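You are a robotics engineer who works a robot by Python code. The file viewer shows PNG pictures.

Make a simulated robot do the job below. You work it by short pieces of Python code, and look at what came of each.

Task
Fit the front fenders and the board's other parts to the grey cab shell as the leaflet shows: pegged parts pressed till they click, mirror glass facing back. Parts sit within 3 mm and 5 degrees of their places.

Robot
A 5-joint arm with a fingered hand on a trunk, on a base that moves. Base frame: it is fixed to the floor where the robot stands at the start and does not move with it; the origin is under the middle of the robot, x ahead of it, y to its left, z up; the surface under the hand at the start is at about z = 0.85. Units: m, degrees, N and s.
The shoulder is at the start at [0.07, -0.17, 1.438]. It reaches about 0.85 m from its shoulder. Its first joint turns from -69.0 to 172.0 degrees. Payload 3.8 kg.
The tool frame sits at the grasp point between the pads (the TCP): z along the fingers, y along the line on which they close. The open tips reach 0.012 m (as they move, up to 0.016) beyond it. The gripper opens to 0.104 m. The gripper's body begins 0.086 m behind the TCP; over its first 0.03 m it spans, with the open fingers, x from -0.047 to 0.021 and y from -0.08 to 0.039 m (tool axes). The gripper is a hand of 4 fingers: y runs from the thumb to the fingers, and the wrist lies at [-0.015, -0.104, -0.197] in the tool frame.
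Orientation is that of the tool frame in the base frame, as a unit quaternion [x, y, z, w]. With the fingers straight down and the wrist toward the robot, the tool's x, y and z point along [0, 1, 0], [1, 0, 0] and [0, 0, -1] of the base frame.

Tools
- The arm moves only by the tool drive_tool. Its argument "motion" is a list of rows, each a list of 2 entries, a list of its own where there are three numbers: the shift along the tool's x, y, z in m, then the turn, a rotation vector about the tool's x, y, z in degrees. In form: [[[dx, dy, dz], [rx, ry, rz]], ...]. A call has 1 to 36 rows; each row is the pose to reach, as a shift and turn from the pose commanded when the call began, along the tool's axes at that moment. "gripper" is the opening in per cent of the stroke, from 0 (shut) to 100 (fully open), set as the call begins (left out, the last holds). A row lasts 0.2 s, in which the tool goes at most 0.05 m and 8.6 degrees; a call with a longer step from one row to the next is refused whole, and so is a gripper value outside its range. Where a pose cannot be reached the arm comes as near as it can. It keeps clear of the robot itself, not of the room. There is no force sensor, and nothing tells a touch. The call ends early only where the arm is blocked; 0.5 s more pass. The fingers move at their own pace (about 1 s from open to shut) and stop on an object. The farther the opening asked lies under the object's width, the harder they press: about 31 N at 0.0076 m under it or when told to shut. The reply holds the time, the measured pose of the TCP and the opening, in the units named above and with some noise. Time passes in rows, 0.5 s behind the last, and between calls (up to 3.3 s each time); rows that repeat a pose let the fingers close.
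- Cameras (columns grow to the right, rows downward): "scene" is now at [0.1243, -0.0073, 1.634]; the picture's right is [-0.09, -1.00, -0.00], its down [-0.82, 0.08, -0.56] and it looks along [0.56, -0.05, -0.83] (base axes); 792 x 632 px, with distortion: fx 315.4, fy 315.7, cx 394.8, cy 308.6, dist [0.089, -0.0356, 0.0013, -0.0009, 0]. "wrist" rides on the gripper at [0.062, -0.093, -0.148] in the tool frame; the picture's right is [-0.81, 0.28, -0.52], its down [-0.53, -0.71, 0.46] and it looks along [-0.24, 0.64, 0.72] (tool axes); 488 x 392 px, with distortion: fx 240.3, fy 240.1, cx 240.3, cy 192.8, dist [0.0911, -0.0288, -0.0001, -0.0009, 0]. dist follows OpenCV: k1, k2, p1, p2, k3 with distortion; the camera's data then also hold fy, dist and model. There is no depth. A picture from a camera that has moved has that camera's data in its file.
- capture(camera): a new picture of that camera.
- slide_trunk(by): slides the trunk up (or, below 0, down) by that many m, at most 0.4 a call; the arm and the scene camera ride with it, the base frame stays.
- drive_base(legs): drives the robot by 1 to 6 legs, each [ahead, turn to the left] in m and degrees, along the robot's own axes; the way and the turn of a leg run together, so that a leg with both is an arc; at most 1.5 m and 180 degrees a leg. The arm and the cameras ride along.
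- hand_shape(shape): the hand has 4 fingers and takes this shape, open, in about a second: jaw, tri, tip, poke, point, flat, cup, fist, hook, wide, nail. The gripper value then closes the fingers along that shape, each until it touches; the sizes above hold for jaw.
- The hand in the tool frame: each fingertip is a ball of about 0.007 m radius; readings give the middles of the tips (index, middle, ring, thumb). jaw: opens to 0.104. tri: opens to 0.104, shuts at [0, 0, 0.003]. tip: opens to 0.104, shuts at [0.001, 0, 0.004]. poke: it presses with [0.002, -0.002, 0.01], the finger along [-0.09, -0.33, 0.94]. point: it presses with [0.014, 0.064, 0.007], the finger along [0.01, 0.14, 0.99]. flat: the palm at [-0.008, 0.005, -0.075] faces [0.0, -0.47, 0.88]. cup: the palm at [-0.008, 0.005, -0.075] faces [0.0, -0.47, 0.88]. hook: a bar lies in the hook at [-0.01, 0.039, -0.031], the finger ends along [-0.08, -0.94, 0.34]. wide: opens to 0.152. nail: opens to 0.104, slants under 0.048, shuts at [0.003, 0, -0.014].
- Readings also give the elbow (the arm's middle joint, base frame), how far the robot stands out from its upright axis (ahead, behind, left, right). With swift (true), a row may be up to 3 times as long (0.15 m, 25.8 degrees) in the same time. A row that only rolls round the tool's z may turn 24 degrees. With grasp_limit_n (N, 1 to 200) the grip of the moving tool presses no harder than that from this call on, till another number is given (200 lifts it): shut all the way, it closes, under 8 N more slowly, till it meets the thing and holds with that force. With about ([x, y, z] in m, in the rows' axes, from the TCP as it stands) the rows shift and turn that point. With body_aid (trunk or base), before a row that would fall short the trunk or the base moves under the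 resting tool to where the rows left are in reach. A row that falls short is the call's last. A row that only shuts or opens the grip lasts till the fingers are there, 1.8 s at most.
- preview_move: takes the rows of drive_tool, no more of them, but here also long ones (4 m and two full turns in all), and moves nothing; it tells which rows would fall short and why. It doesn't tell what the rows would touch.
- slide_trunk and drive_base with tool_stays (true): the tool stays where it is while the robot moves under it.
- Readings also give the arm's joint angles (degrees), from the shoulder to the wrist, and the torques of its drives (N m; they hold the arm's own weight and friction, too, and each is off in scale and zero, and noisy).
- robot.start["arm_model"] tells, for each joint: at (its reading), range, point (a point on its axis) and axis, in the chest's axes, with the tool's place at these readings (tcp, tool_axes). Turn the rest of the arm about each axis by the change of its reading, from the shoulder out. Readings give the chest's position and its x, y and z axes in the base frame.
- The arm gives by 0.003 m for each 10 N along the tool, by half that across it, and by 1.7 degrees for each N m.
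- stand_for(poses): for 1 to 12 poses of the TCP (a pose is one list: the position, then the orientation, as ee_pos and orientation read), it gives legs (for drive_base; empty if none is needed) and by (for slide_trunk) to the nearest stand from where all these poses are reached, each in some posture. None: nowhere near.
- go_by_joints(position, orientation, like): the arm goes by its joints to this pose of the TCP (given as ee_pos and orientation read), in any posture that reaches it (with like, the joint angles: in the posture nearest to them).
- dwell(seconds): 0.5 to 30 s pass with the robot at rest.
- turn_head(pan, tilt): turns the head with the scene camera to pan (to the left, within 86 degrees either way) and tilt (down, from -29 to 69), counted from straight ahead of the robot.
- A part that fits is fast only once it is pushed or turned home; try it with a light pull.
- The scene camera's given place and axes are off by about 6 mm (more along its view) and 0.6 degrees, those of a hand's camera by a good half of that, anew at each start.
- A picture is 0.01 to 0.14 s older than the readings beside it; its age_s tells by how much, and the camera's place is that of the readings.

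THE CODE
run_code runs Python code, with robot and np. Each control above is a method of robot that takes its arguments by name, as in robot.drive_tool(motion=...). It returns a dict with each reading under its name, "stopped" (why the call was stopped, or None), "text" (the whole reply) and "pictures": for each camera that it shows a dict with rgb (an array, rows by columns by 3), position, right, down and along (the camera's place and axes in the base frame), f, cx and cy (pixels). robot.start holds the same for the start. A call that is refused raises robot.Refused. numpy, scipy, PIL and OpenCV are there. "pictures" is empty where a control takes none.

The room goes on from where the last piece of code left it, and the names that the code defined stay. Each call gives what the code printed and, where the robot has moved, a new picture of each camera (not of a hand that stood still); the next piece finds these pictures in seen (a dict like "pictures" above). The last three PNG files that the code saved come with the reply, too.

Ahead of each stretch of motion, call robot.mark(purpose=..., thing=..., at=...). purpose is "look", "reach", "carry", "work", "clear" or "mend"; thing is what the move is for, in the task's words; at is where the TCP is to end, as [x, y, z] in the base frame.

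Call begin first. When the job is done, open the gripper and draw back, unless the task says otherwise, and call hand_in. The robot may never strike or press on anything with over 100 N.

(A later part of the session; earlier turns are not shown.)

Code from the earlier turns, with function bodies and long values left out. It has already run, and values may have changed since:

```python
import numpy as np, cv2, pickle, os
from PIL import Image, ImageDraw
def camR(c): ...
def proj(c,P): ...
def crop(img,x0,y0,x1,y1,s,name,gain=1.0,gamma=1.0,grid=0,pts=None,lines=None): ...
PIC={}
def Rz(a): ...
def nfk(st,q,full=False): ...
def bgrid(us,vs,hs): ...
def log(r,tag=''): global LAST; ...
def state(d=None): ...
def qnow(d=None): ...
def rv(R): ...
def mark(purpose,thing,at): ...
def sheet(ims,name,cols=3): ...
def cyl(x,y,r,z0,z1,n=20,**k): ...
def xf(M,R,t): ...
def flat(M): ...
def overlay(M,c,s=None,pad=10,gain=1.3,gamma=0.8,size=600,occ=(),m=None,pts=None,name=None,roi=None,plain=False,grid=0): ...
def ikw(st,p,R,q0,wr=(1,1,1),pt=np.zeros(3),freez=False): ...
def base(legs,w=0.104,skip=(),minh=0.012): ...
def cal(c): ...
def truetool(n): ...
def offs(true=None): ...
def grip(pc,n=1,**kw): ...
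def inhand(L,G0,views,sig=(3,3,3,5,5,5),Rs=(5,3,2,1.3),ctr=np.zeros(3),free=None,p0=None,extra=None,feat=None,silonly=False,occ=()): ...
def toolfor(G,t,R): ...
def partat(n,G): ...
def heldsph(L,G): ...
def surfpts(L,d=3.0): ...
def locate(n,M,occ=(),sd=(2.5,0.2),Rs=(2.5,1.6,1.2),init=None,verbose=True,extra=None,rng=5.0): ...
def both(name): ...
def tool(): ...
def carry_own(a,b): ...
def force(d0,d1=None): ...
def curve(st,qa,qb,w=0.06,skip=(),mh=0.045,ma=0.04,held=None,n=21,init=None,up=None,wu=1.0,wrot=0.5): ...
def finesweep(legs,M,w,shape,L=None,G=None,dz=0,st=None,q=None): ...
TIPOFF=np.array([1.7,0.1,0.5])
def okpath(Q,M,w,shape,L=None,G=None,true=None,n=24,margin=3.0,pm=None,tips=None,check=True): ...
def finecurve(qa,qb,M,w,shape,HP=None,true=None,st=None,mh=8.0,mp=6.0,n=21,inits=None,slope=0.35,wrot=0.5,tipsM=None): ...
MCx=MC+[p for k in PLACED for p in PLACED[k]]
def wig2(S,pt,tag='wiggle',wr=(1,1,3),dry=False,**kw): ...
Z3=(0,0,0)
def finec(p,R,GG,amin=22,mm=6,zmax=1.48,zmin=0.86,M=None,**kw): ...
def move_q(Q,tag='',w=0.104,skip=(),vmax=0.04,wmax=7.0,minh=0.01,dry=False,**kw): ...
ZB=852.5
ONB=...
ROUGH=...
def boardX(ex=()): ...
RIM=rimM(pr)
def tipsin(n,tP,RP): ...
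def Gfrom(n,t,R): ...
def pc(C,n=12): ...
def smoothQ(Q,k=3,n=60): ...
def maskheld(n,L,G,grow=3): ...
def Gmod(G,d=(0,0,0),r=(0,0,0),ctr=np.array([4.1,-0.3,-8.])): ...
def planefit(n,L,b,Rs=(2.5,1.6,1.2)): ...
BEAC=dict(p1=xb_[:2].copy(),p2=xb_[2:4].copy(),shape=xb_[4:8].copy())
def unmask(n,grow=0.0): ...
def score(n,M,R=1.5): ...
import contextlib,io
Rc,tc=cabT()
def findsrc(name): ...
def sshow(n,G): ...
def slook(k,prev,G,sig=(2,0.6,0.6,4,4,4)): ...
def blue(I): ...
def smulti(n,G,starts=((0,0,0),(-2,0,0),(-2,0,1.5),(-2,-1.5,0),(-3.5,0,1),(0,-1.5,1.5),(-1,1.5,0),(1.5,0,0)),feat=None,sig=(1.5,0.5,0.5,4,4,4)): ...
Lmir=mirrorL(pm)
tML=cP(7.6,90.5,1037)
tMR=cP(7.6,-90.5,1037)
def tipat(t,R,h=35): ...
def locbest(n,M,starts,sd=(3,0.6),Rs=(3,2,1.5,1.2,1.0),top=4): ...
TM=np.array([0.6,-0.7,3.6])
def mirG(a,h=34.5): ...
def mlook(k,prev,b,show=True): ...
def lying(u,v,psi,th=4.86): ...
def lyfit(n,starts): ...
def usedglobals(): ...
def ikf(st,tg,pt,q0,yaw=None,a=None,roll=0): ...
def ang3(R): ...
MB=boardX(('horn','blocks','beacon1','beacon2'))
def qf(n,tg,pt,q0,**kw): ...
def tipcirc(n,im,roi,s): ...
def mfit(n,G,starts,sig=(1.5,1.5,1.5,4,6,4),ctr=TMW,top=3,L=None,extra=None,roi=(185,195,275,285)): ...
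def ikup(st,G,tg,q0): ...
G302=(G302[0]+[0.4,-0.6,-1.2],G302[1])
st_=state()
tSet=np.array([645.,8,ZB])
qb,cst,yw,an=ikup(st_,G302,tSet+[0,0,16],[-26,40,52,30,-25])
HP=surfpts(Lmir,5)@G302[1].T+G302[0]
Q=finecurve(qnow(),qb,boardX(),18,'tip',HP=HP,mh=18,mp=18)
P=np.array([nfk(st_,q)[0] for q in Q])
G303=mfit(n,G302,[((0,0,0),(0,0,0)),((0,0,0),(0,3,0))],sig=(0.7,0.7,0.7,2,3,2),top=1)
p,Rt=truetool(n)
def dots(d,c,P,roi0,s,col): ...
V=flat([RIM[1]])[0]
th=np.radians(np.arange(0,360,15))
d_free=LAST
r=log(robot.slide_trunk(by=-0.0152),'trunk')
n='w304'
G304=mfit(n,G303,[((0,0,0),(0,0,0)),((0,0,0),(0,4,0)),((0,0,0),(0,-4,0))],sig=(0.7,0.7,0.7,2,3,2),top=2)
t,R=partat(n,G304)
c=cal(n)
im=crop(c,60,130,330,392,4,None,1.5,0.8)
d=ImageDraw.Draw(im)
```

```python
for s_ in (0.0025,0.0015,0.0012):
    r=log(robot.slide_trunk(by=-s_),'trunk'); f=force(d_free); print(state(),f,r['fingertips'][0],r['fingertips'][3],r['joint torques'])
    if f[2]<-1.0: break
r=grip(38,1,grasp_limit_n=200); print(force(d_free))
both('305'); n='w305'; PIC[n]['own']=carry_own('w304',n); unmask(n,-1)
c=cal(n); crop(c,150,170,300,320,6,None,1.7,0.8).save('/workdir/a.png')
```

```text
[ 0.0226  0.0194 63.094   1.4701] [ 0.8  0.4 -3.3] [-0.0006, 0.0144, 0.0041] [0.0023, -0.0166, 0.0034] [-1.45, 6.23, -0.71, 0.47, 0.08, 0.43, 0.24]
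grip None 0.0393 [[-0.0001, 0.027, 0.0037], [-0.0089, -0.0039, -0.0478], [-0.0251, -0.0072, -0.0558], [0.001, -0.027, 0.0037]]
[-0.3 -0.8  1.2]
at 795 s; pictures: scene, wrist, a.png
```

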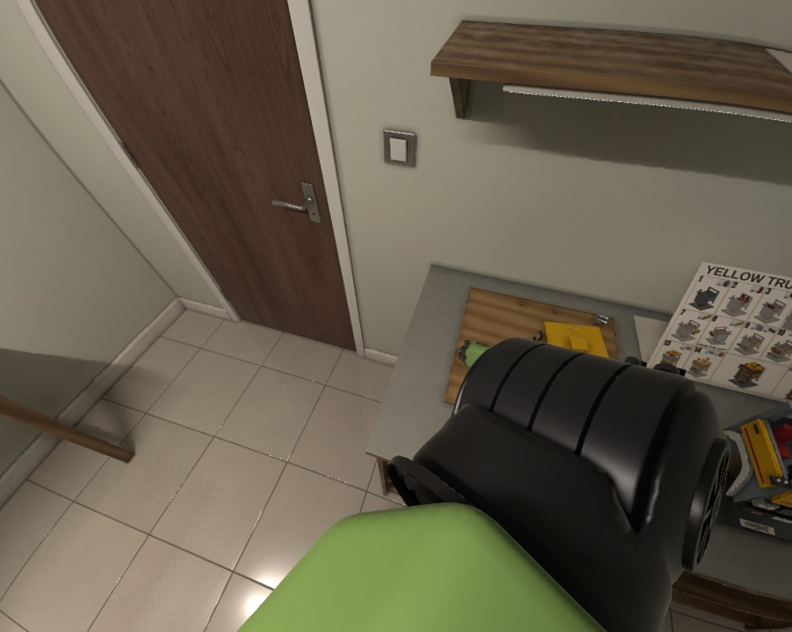

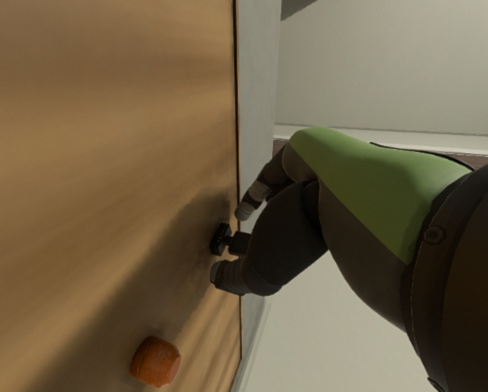

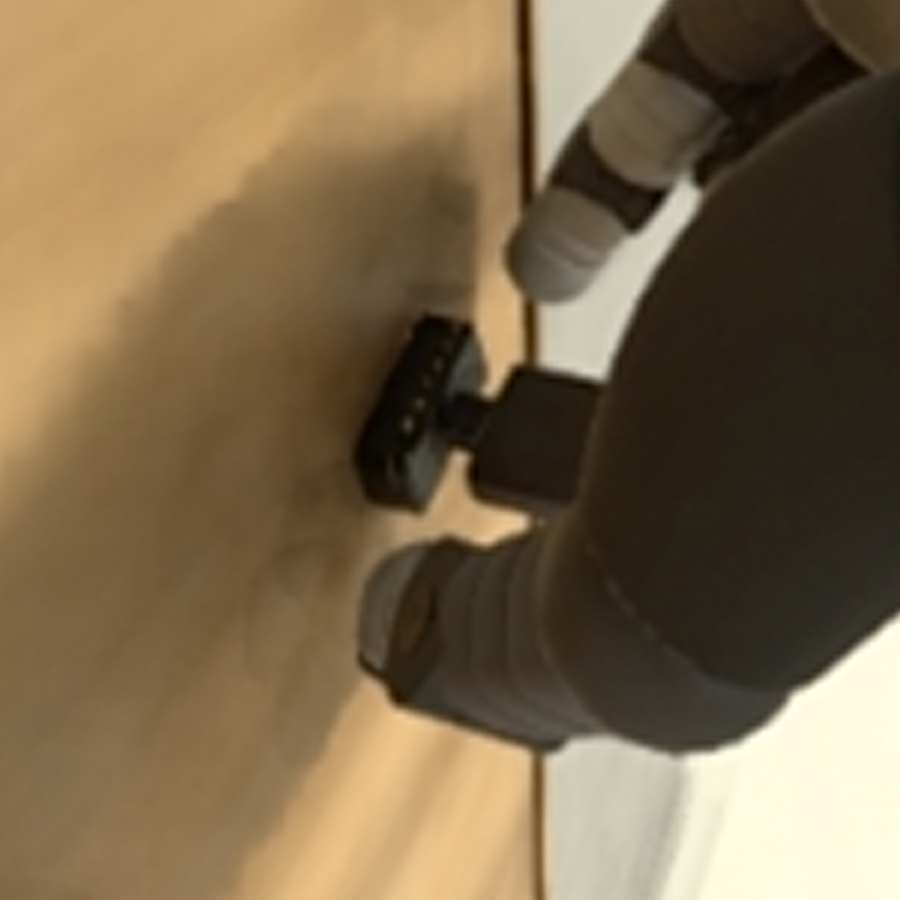

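```python
n='w305'; G305=mfit(n,G304,[((0,0,0),(0,0,0)),((-1,1,2),(0,0,0)),((-1,0,1),(0,-3,0))],sig=(1.5,1.5,1.5,2,3,2),top=1)
t,R=partat(n,G305); print(t.round(1),R.round(3)); yw=np.degrees(np.arctan2(R[1,0],R[0,0])); b1=(np.array([t[0],t[1],ZB]),Rz(yw)); ONB['mirror1']=(Lmir,b1)
tr_=truetool(n); st_,q0,dp_,dR_=offs(tr_); print(dp_*1000)
qg,cst,an=ikf(st_,b1[0]+[0,0,35],TM,[-25,45,79,-39,70],yaw=yw+1.5,roll=2.5); print('grip',qg.round(1),cst,np.round(an,1))
qa,cst,an=ikf(st_,b1[0]+[0,0,35+36]-dp_*1000,TM,qg,a=an[1],roll=2.5); print('above',qa.round(1),cst,np.round(an,1))
p0_,R0_=nfk(st_,q0); qv=ikw(st_,p0_-R0_[:,2]*0.03+[0,0,0.012],R0_,q0,(0.3,0.3,0.3)); print(qv.round(1))
Q=[qv]+finecurve(qv,qa,boardX(),39,'tip',true=tr_,mh=16); Q=smoothQ([q0]+Q)[1:] if False else Q
okpath(Q,boardX(),39,'tip',true=tr_,margin=6,n=50)
mark('mend','mirror',nfk(st_,qa)[0])
r=move_q(Q,'regrip',w=0.04,skip=('parts','table'),vmax=0.025,wmax=6.5); assert not r['stopped']
both('306'); n='w306'; PIC[n]['own']=np.zeros(6); unmask(n,0)
overlay(boardX(),n,size=1000,name='/workdir/a.png',roi=(0,0,488,392))
```

```text
score 70 n 149 mad 0.40 [ 9.6   3.01 21.24] [-3.6 -7.7  2.5] tips [[-5.4, 26.1, 15.0], [-7.4, -27.6, 20.3]]
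[647.1  10.6 851.5] [[ 0.941 -0.327 -0.088]
 [ 0.322  0.944 -0.073]
 [ 0.107  0.041  0.993]]
[ 0.3436 -1.409  -0.7368]
grip [-29.3  48.   82.7 -38.4  69.7] 1.0895056569620547e-26 [20.4 -9.9  2.5]
above [-41.   59.6  87.3 -22.4  68.8] 0.03920598429645485 [ 41.2 -10.    2.8]
[-41.5  51.2  71.   24.6 -13.7]
room {'index': (7.1, 0.0), 'middle': (14.0, 0.0), 'ring': (14.8, 0.0), 'thumb': (10.8, 0.0)} qm 24.2
[16] rows {'hand': 0.264, 'at': 0.99, 'arm': 0.043, 'self': 0.202, 'qm': 24.2} every row is in reach
t 798.6 stop None | st [ 0.0237  0.0191 63.094   1.4669] q [-41.8  60.5  88.  -22.7  69.8] 
  tcp [0.6486 0.0112 0.9284] y [0.7508 0.6591 0.044 ] z [ 0.1461 -0.1006 -0.9841] w 0.0399 tip
at 799 s; pictures: scene, wrist, b.png, a.png
```

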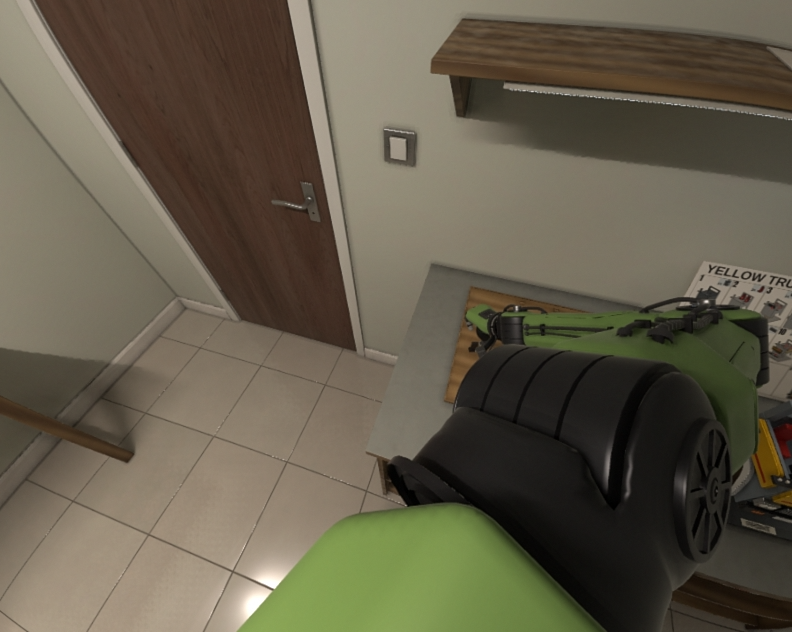

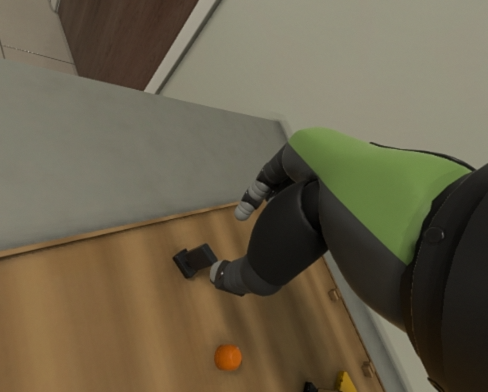

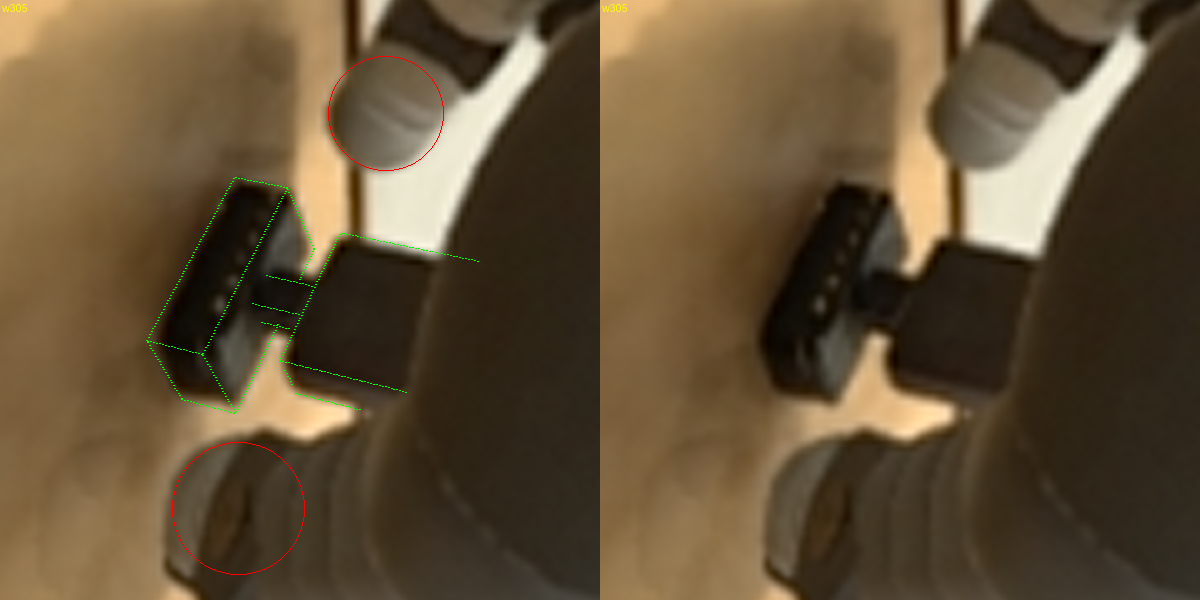

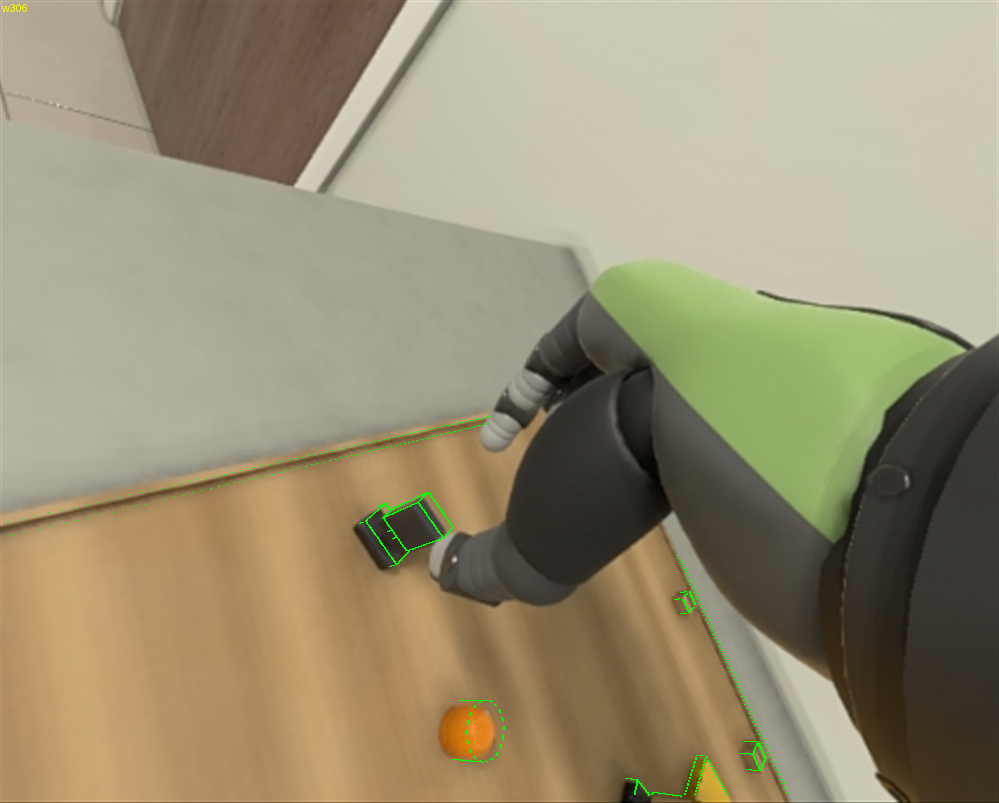

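```python
print(findsrc('cyl'))
n='w306'
def beacL(): return [cyl(0,0,8.55,0,12.3),cyl(0,0,6.05,18.5,18.97)]
Lbe=beacL(); ROUGH0=dict(ROUGH)
BE={k:np.r_[BEAC[p_],ZB] for k,p_ in (('beacon1','p1'),('beacon2','p2'))}
def boardV(ex=()): return boardX(tuple(ex)+('horn','blocks','beacon1','beacon2'))+[p for k,t in BE.items() if k not in ex for p in xf(Lbe,np.eye(3),t)]
PIC[n]['own']=np.zeros(6)
locbest(n,boardV(('mirror1',)),[(a_,b__,c_) for a_ in (-2,1) for b__ in (-2,1) for c_ in (-3,0)],sd=(2.5,0.15),Rs=(3,2,1.4,1.0),top=3)
def pfit(n,L,b,dus=(-2,0,2),dvs=(-2,0,2),dys=(0,),size=600,pad=20,gain=2.0,top=2):
    out=[]
    for du in dus:
        for dv in dvs:
            for dy in dys:
                with contextlib.redirect_stdout(io.StringIO()): b_=planefit(n,L,(b[0]+[du,dv,0],Rz(dy)@b[1]),Rs=(2.5,1.6,1.2,1.0))
                out.append((score(n,xf(L,b_[1],b_[0])),b_))
    out.sort(key=lambda x:-x[0][0])
    for s,b_ in out[:top]: print('score %.0f n %d mad %.2f'%s,b_[0].round(2),'yaw %.1f'%rv(b_[1])[2],'tips',tipsin(n,*b_)[1])
    b_=out[0][1]; sheet([overlay(xf(L,b_[1],b_[0]),n,size=size,gain=gain,pad=pad),overlay(xf(L,b_[1],b_[0]),n,size=size,gain=gain,pad=pad,plain=True)],'/workdir/b.png',2); return b_
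b1=pfit(n,Lmir,b1); ONB['mirror1']=(Lmir,b1); yw=rv(b1[1])[2]
overlay(boardV(),n,size=1000,name='/workdir/a.png',roi=(0,150,488,392))
Q=[qnow()]
for dz in (27,18,9,0): Q.append(qf(n,b1[0]+[0,0,34.5+dz],TM,Q[-1],yaw=yw+1.5,roll=2.5)); print(Q[-1].round(1),qf.an)
Q=Q[1:]; okpath(Q,boardX(),40,'tip',true=truetool(n),margin=8)
```

```text
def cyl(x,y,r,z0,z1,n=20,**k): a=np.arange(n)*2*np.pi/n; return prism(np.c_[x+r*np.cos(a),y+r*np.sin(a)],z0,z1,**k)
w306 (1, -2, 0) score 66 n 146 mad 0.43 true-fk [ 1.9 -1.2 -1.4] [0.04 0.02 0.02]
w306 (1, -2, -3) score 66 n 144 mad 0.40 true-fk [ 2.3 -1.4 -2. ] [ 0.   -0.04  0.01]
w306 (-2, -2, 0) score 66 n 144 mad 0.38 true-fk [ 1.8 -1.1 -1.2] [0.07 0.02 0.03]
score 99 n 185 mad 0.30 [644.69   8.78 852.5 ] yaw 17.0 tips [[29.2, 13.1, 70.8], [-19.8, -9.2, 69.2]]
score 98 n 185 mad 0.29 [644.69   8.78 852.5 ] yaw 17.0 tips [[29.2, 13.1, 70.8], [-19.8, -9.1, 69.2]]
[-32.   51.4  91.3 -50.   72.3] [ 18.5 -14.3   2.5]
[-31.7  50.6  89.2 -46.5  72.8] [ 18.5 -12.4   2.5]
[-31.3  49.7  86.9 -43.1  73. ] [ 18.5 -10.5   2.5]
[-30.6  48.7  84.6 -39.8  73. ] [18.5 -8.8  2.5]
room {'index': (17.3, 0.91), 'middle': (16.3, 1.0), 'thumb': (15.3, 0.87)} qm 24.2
at 799 s; pictures: b.png, a.png
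```

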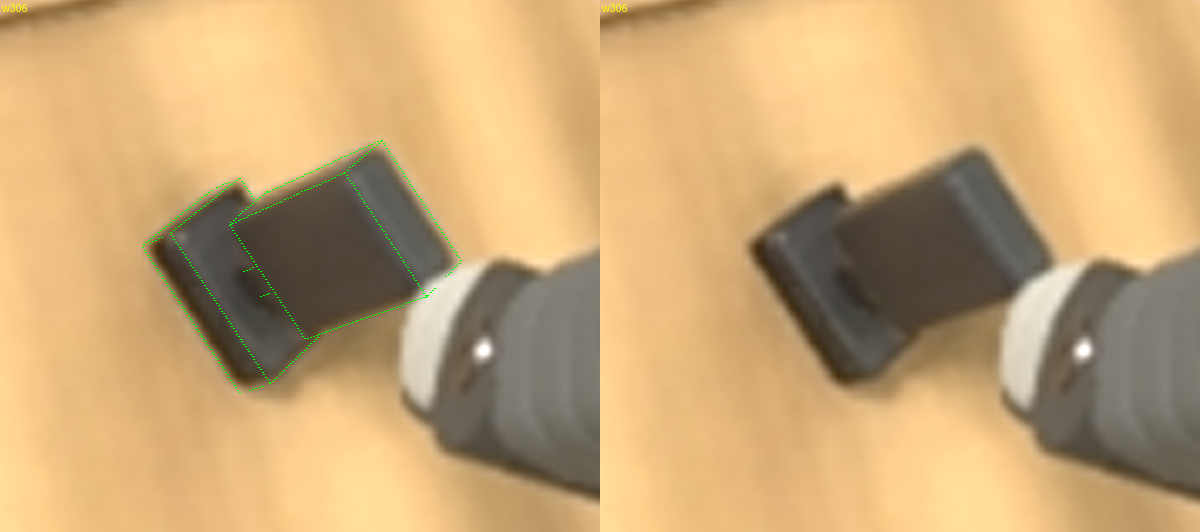

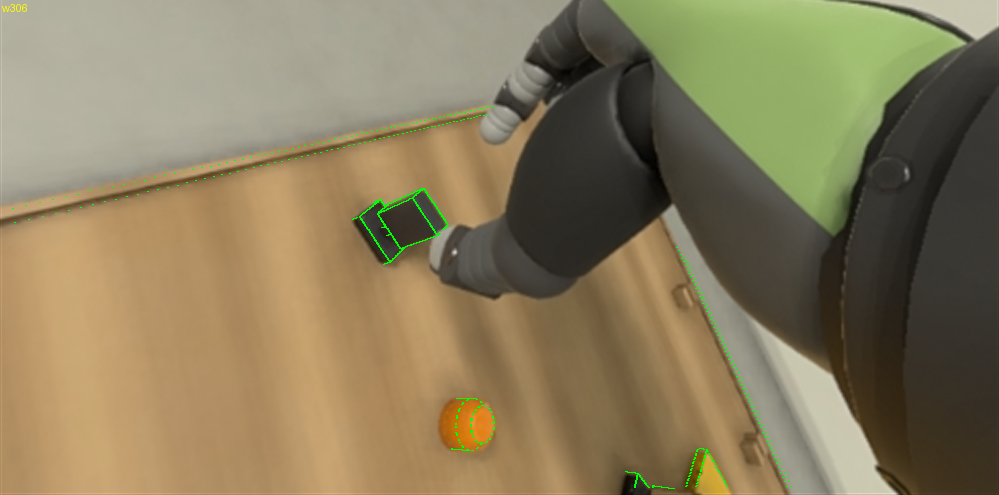

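```python
r=move_q(Q,'down',w=0.04,skip=('cab','table','parts'),vmax=0.009,wmax=5); assert not r['stopped']; print(r['fingertips'])
d_free=LAST
both('307'); n='w307'; PIC[n]['own']=carry_own('w306',n); unmask(n,0)
locbest(n,boardV(),[(0,0,0),(1.5,0,0),(-1.5,0,0),(0,1.5,0),(0,-1.5,0),(0,0,1.5),(0,0,-1.5)],sd=(1.5,0.15),Rs=(2.5,1.6,1.2,1.0),top=3)
b2=pfit(n,Lmir,b1,(-1,0,1),(0,))
```

```text
[10] rows {'hand': 0.258, 'at': 0.18, 'arm': 0.07, 'self': 0.224, 'qm': 24.2} every row is in reach
t 801.3 stop None | st [ 0.0237  0.0191 63.094   1.4669] q [-30.4  48.6  84.2 -39.8  73.1] 
  tcp [0.645  0.009  0.8922] y [0.9486 0.3134 0.0444] z [ 0.0894 -0.1307 -0.9874] w 0.0399 tip
[[-0.0001, 0.027, 0.0037], [-0.0092, -0.004, -0.0464], [-0.0251, -0.0072, -0.0558], [-0.0003, -0.0268, 0.0029]]
w307 (-1.5, 0, 0) score 179 n 459 mad 0.56 true-fk [ 0.5 -0.8 -1.4] [0.19 0.11 0.03]
w307 (0, -1.5, 0) score 179 n 466 mad 0.61 true-fk [ 0.6 -0.9 -1.4] [0.18 0.12 0.02]
w307 (0, 0, 1.5) score 179 n 459 mad 0.58 true-fk [ 0.5 -0.8 -1.3] [0.19 0.14 0.03]
score 79 n 190 mad 0.53 [644.94   8.88 852.5 ] yaw 17.1 tips [[27.4, 1.2, 34.5], [-26.3, 0.1, 33.0]]
score 79 n 190 mad 0.54 [644.95   8.89 852.5 ] yaw 17.3 tips [[27.4, 1.1, 34.5], [-26.3, 0.2, 33.0]]
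at 801 s; pictures: scene, wrist, b.png
```

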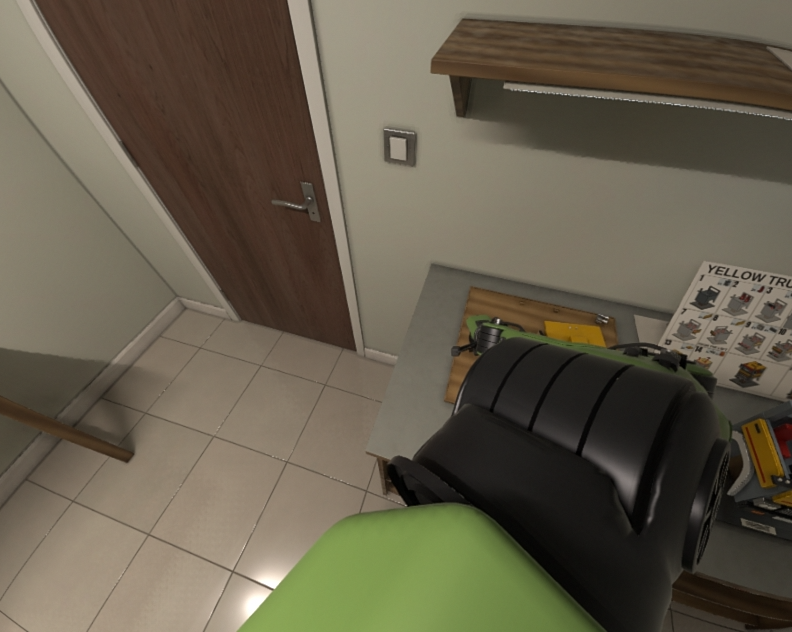

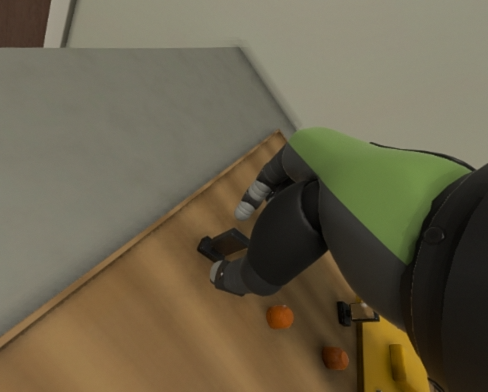

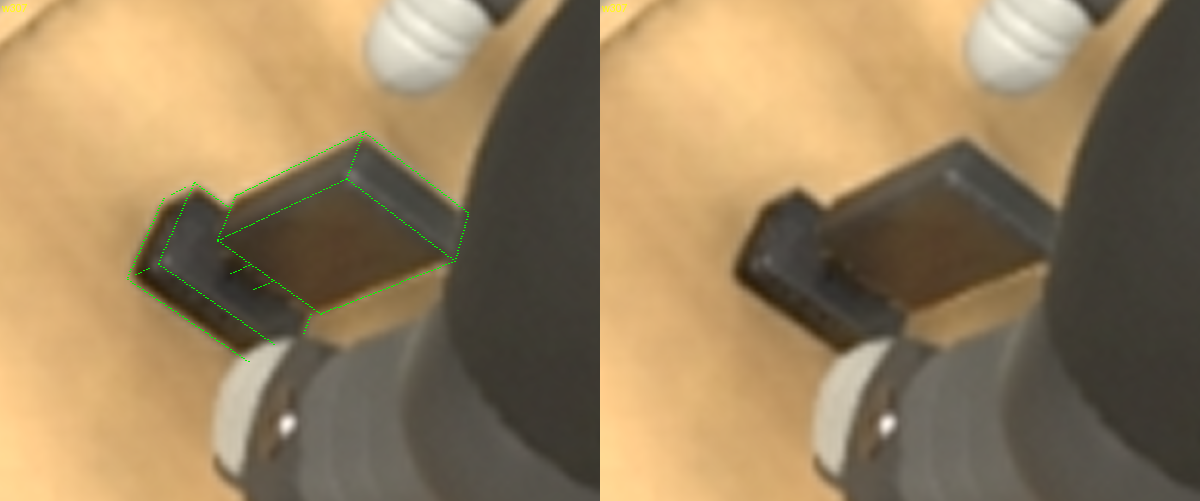

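```python
G307=Gfrom('w307',*b2); print(G307[0].round(2))
r=grip(0,1,grasp_limit_n=5); r=grip(0,1,grasp_limit_n=20)
mark('carry','mirror',tML/1000+[0,0,0.04])
r=wig2([((0,0,5),Z3),((0,0,14),Z3),((0,0,26),Z3)],TM/1000,'lift mirror',wr=(1,0.2,1)); print(r['fingertips'])
both('308'); n='w308'; PIC[n]['own']=carry_own('w307',n); ONB.pop('mirror1',None)
G308=mfit(n,G307,[((0,dy,0),(rx,0,rz)) for dy in (-1,0.5) for rx in (-3,0,3) for rz in (-3,0,3)],sig=(1,1.5,1,4,3,4),ctr=TM,roi=(180,200,270,290))
```

```text
[ 5.88 -1.86 37.22]
grip None 0.0056 [[0.0012, 0.0093, 0.0046], [-0.0096, -0.0041, -0.0497], [-0.0251, -0.0068, -0.0584], [0.0006, -0.0099, 0.0028]]
grip None 0.0028 [[0.0011, 0.0073, 0.0045], [-0.0085, -0.0021, -0.0565], [-0.0245, -0.0048, -0.0635], [0.0006, -0.0092, 0.0029]]
planned turn [-1.99 -1.29 -0.08] shift [-0. -0. 26.]
lift mirror went [ 0.4 -0.8 25.3] [-2.02 -1.27  0.03] w 0.0028 None
[[0.0011, 0.0073, 0.0045], [-0.0092, -0.0019, -0.0581], [-0.0246, -0.0045, -0.0652], [0.0006, -0.0092, 0.0029]]
score 69 n 121 mad 0.22 [ 5.85 -2.75 36.75] [ 1.4  0.7 -4.6] tips [[7.6, 1.5, 32.6], [-8.9, 2.2, 32.9]]
score 69 n 125 mad 0.22 [ 5.36 -1.97 37.87] [-1.9 -1.8 -3. ] tips [[8.8, 0.9, 33.1], [-7.7, 1.2, 34.5]]
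score 69 n 124 mad 0.21 [ 5.38 -2.01 37.77] [-1.9 -1.9 -3.1] tips [[8.9, 0.8, 33.0], [-7.7, 1.2, 34.4]]
at 805 s; pictures: scene, wrist, b.png
```

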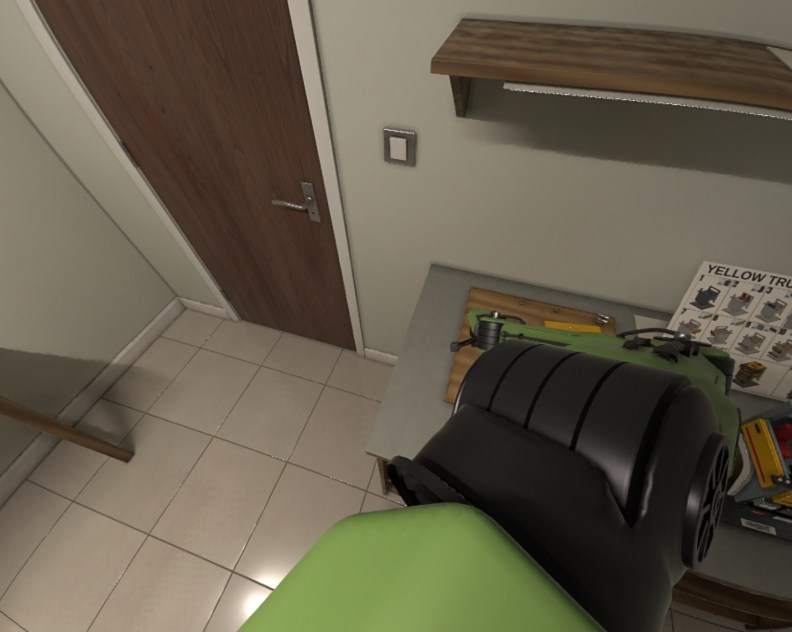

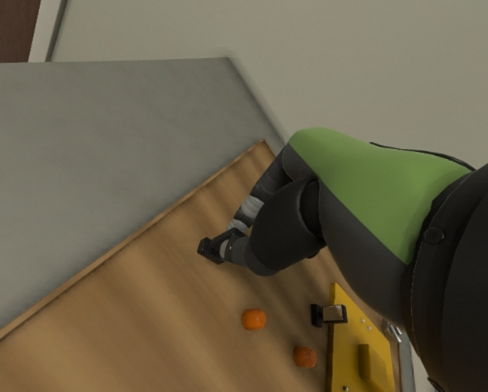

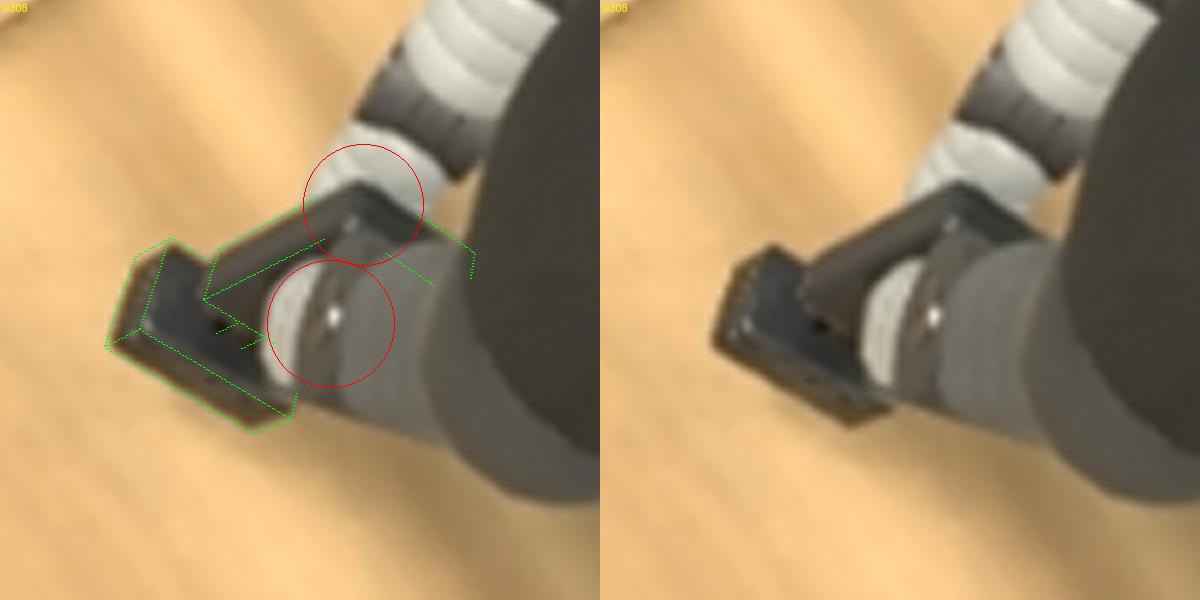

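```python
print(findsrc('unmask'))
THUMB=[(218,246),(221,240.5),(226,238.5),(232,235),(238,234.8),(246,235.5),(250,222),(262,200),(300,200),(300,300),(245,275),(224,261),(219,255)]
def thumbmask(n,poly=None,shift=(0,0)):
    m=np.zeros(PIC[n]['mask'].shape,np.uint8); cv2.fillPoly(m,[np.round((np.array(poly or THUMB)+shift)*8).astype(np.int32)],1,shift=3); m=cv2.dilate(m,np.ones((3,3),np.uint8)); PIC[n]['mask']=m.astype(PIC[n]['mask'].dtype)
def mfit2(n,G,starts,sig=(1,1.5,1,4,3,4),top=3,L=None,roi=(180,200,270,290),poly=None,shift=(0,0),ymid=None,Rs=(2.5,1.7,1.3,1.0),show=True):
    L=Lmir if L is None else L; thumbmask(n,poly,shift); res_=[]; ft=np.array(PIC[n]['read']['fingertips'])[[0,3]]*1000+TIPOFF; mid=ft.mean(0)
    ex=lambda G_: np.array([((mid-G_[0])@G_[1][:,0])/0.5])
    for d,r_ in starts:
        G_=Gmod(G,d,r_,ctr=TM)
        with contextlib.redirect_stdout(io.StringIO()): G3=inhand(L,G_,[n],sig=sig,Rs=Rs,ctr=TM,extra=ex)
        res_.append((score(n,xf(L,*partat(n,G3)[::-1])),G3))
    res_.sort(key=lambda x:-x[0][0])
    for s,G3 in res_[:top]: print('score %.0f n %d mad %.2f'%s,G3[0].round(2),rv(G3[1]@G[1].T).round(1),'tips',tipsin(n,*partat(n,G3))[1])
    G3=res_[0][1]; t,R=partat(n,G3)
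    if show: sheet([overlay(xf(L,R,t),n,size=600,gain=1.6,roi=roi),overlay(xf(L,R,t),n,size=600,gain=1.6,roi=roi,plain=True)],'/workdir/b.png',2)
    return G3
G308=mfit2('w308',G307,[((0,dy,0),(rx,0,rz)) for dy in (-1,0.5) for rx in (-3,0,3) for rz in (-3,0,3)],top=5)
for nm,tt,hs in (('L',tML,np.arange(-22,6,2.)),('R',tMR,np.arange(-20,21,4.))):
    p,R=toolfor(G308,tt,Rc); print(nm,np.round(ang3(R),1)); c=finec(p,R,bgrid([state()[0]],[state()[1]],hs),hc=-0.06); pc(c,20)
```

```text
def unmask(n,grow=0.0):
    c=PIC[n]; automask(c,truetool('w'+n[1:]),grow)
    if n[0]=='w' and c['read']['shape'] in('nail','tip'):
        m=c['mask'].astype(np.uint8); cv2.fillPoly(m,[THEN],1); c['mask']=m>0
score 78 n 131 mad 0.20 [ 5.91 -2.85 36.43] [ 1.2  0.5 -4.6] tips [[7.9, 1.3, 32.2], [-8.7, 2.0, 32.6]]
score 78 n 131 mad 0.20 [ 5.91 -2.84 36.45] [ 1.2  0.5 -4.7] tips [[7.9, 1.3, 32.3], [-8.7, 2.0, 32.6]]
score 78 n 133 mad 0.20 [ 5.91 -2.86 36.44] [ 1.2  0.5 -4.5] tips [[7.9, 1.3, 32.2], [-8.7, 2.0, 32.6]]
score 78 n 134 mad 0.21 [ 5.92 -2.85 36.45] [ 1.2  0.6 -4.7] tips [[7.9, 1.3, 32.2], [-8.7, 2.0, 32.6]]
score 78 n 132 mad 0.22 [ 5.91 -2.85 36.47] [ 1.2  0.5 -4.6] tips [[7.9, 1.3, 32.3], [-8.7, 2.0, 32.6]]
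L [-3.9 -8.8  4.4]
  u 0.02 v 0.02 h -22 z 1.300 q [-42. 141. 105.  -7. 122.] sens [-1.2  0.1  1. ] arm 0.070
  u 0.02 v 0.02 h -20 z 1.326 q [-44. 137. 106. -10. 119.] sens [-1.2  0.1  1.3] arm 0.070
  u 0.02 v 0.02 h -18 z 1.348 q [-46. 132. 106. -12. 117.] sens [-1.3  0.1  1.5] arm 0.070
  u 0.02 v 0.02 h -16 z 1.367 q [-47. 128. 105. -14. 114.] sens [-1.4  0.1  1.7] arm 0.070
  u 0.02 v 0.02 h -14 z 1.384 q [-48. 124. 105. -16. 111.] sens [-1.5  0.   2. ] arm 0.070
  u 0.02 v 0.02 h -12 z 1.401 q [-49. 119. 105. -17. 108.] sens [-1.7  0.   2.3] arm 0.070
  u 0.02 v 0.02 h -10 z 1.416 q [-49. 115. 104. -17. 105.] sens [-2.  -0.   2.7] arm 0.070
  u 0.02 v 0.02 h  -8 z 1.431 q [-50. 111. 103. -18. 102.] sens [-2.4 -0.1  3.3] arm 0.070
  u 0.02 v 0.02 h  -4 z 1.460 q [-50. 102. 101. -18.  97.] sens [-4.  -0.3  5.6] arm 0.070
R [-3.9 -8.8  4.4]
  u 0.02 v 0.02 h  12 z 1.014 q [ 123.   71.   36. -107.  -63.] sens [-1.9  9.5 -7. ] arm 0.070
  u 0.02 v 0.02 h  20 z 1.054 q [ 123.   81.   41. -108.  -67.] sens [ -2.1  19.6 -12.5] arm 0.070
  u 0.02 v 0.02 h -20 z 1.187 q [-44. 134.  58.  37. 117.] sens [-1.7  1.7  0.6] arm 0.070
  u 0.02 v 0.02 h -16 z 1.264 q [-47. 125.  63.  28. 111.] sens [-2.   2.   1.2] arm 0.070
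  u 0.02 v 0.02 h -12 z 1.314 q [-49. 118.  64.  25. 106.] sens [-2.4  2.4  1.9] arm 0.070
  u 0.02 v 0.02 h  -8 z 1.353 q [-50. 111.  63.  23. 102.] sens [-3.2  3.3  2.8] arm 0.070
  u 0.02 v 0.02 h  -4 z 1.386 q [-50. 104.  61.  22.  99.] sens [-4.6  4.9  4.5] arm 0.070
at 805 s; pictures: b.png
```

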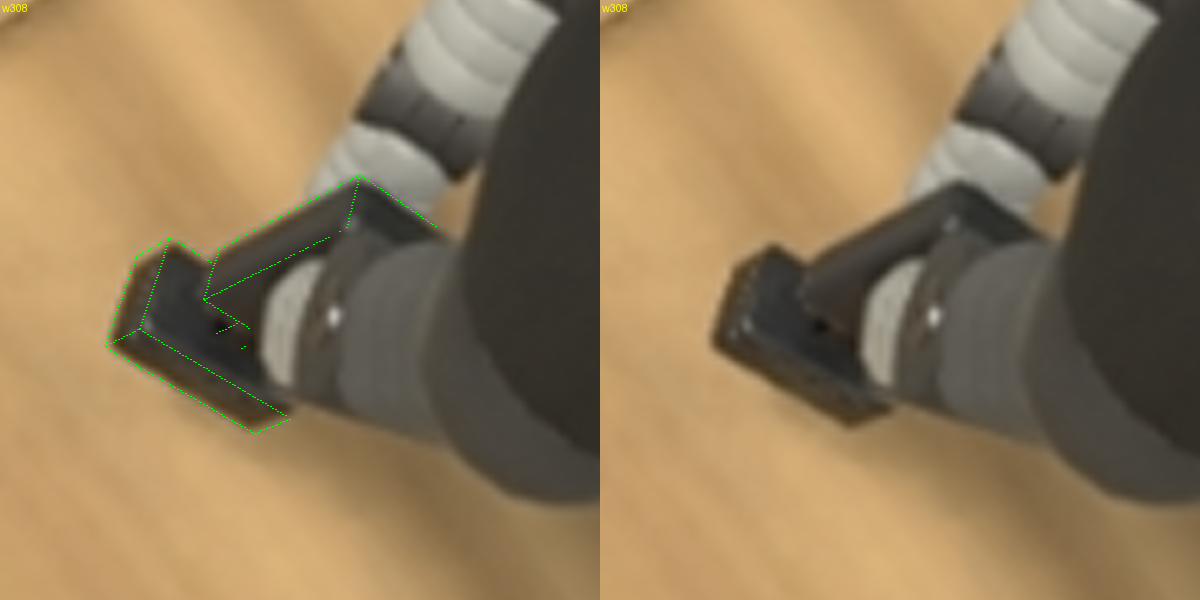

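```python
p,R=toolfor(G308,tML,Rc); c=finec(p,R,bgrid([state()[0]],[state()[1]],[-13.]),hc=-0.06); pc(c); qP=c[0,4:9]
st_=state(); Hs=heldsph(Lmir,G308) if True else None
Q=curve(st_,qnow(),qP,w=0.02,skip=('parts',),mh=0.05,held=Hs)
okpath(Q,boardX(),8,'tip',L=Lmir,G=G308,margin=15)
r=move_q(Q,'carry mirror',w=0.02,skip=('parts',)); assert not r['stopped']
legs=[[0,(-13-state()[2])/0.99]]
assert finesweep([[0,legs[0][1]-3]],MCx,8,'tip',Lmir,G308)>12
r=base(legs,w=0.02,skip=('cab',)); assert not r['stopped']
both('309'); n='w309'; PIC[n]['own']=carry_own('w294',n) if PIC['w294'].get('own') is not None else carry_own('w292',n)
G309=mfit2(n,G308,[((0,0,0),(rx,0,rz)) for rx in (-2,0,2) for rz in (-2,2)],top=3,sig=(0.7,0.7,0.7,3,3,3))
unmask(n,0); maskheld(n,Lmir,G309,grow=2); locate(n,MCx,rng=7)
overlay(MCx,n,size=1100,name='/workdir/a.png')
p,R=toolfor(G309,tML,Rc); c=finec(p,R,bgrid([state()[0]],[state()[1]],[state()[2]]),hc=-0.06); pc(c)
```

```text
u 0.02 v 0.02 h -13 z 1.393 q [-48. 122. 105. -16. 110.] sens [-1.6  0.   2.1] arm 0.070
room {} qm 17.6
[11] rows {'hand': 0.056, 'at': 0.0, 'arm': 0.07, 'self': 0.239, 'qm': 17.6} every row is in reach
t 808.1 stop None | st [ 0.0261  0.0201 63.094   1.4662] q [-48.3 122.1 105.  -16.1 110. ] 
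  tcp [0.6271 0.2884 1.1485] y [0.3036 0.9497 0.0764] z [ 0.1674  0.0257 -0.9855] w 0.0028 tip
fine sweep {'part': 23.2}
{'hand': 0.152, 'arm': 0.103, 'umax': 0.026, 'end': array([  0.0261,   0.0201, -13.7686,   1.4662])}
base None [  0.0245   0.0188 -13.3736   1.4683]
score 57 n 142 mad 0.52 [ 6.11 -2.95 35.26] [0.8 0.2 1.2] tips [[7.2, 2.0, 31.6], [-9.0, 2.7, 31.7]]
score 57 n 137 mad 0.43 [ 6.1  -2.94 35.26] [0.7 0.2 0.5] tips [[7.2, 1.9, 31.6], [-9.0, 2.8, 31.7]]
score 57 n 140 mad 0.51 [ 6.14 -2.93 35.24] [0.6 0.3 0.6] tips [[7.2, 1.9, 31.6], [-9.0, 2.7, 31.7]]
w309 n 2206 mad 0.44 true-cam [-0.8  3.  -2.1] [-0.32 -0.08 -0.58] true-ee [-0.7  2.7 -1.3] true-fk [-0.8  3.  -2.1]
  u 0.02 v 0.02 h -13 z 1.385 q [-47. 121. 105. -15. 108.] sens [-1.7  0.   2.2] arm 0.070
at 812 s; pictures: scene, wrist, b.png, a.png
```

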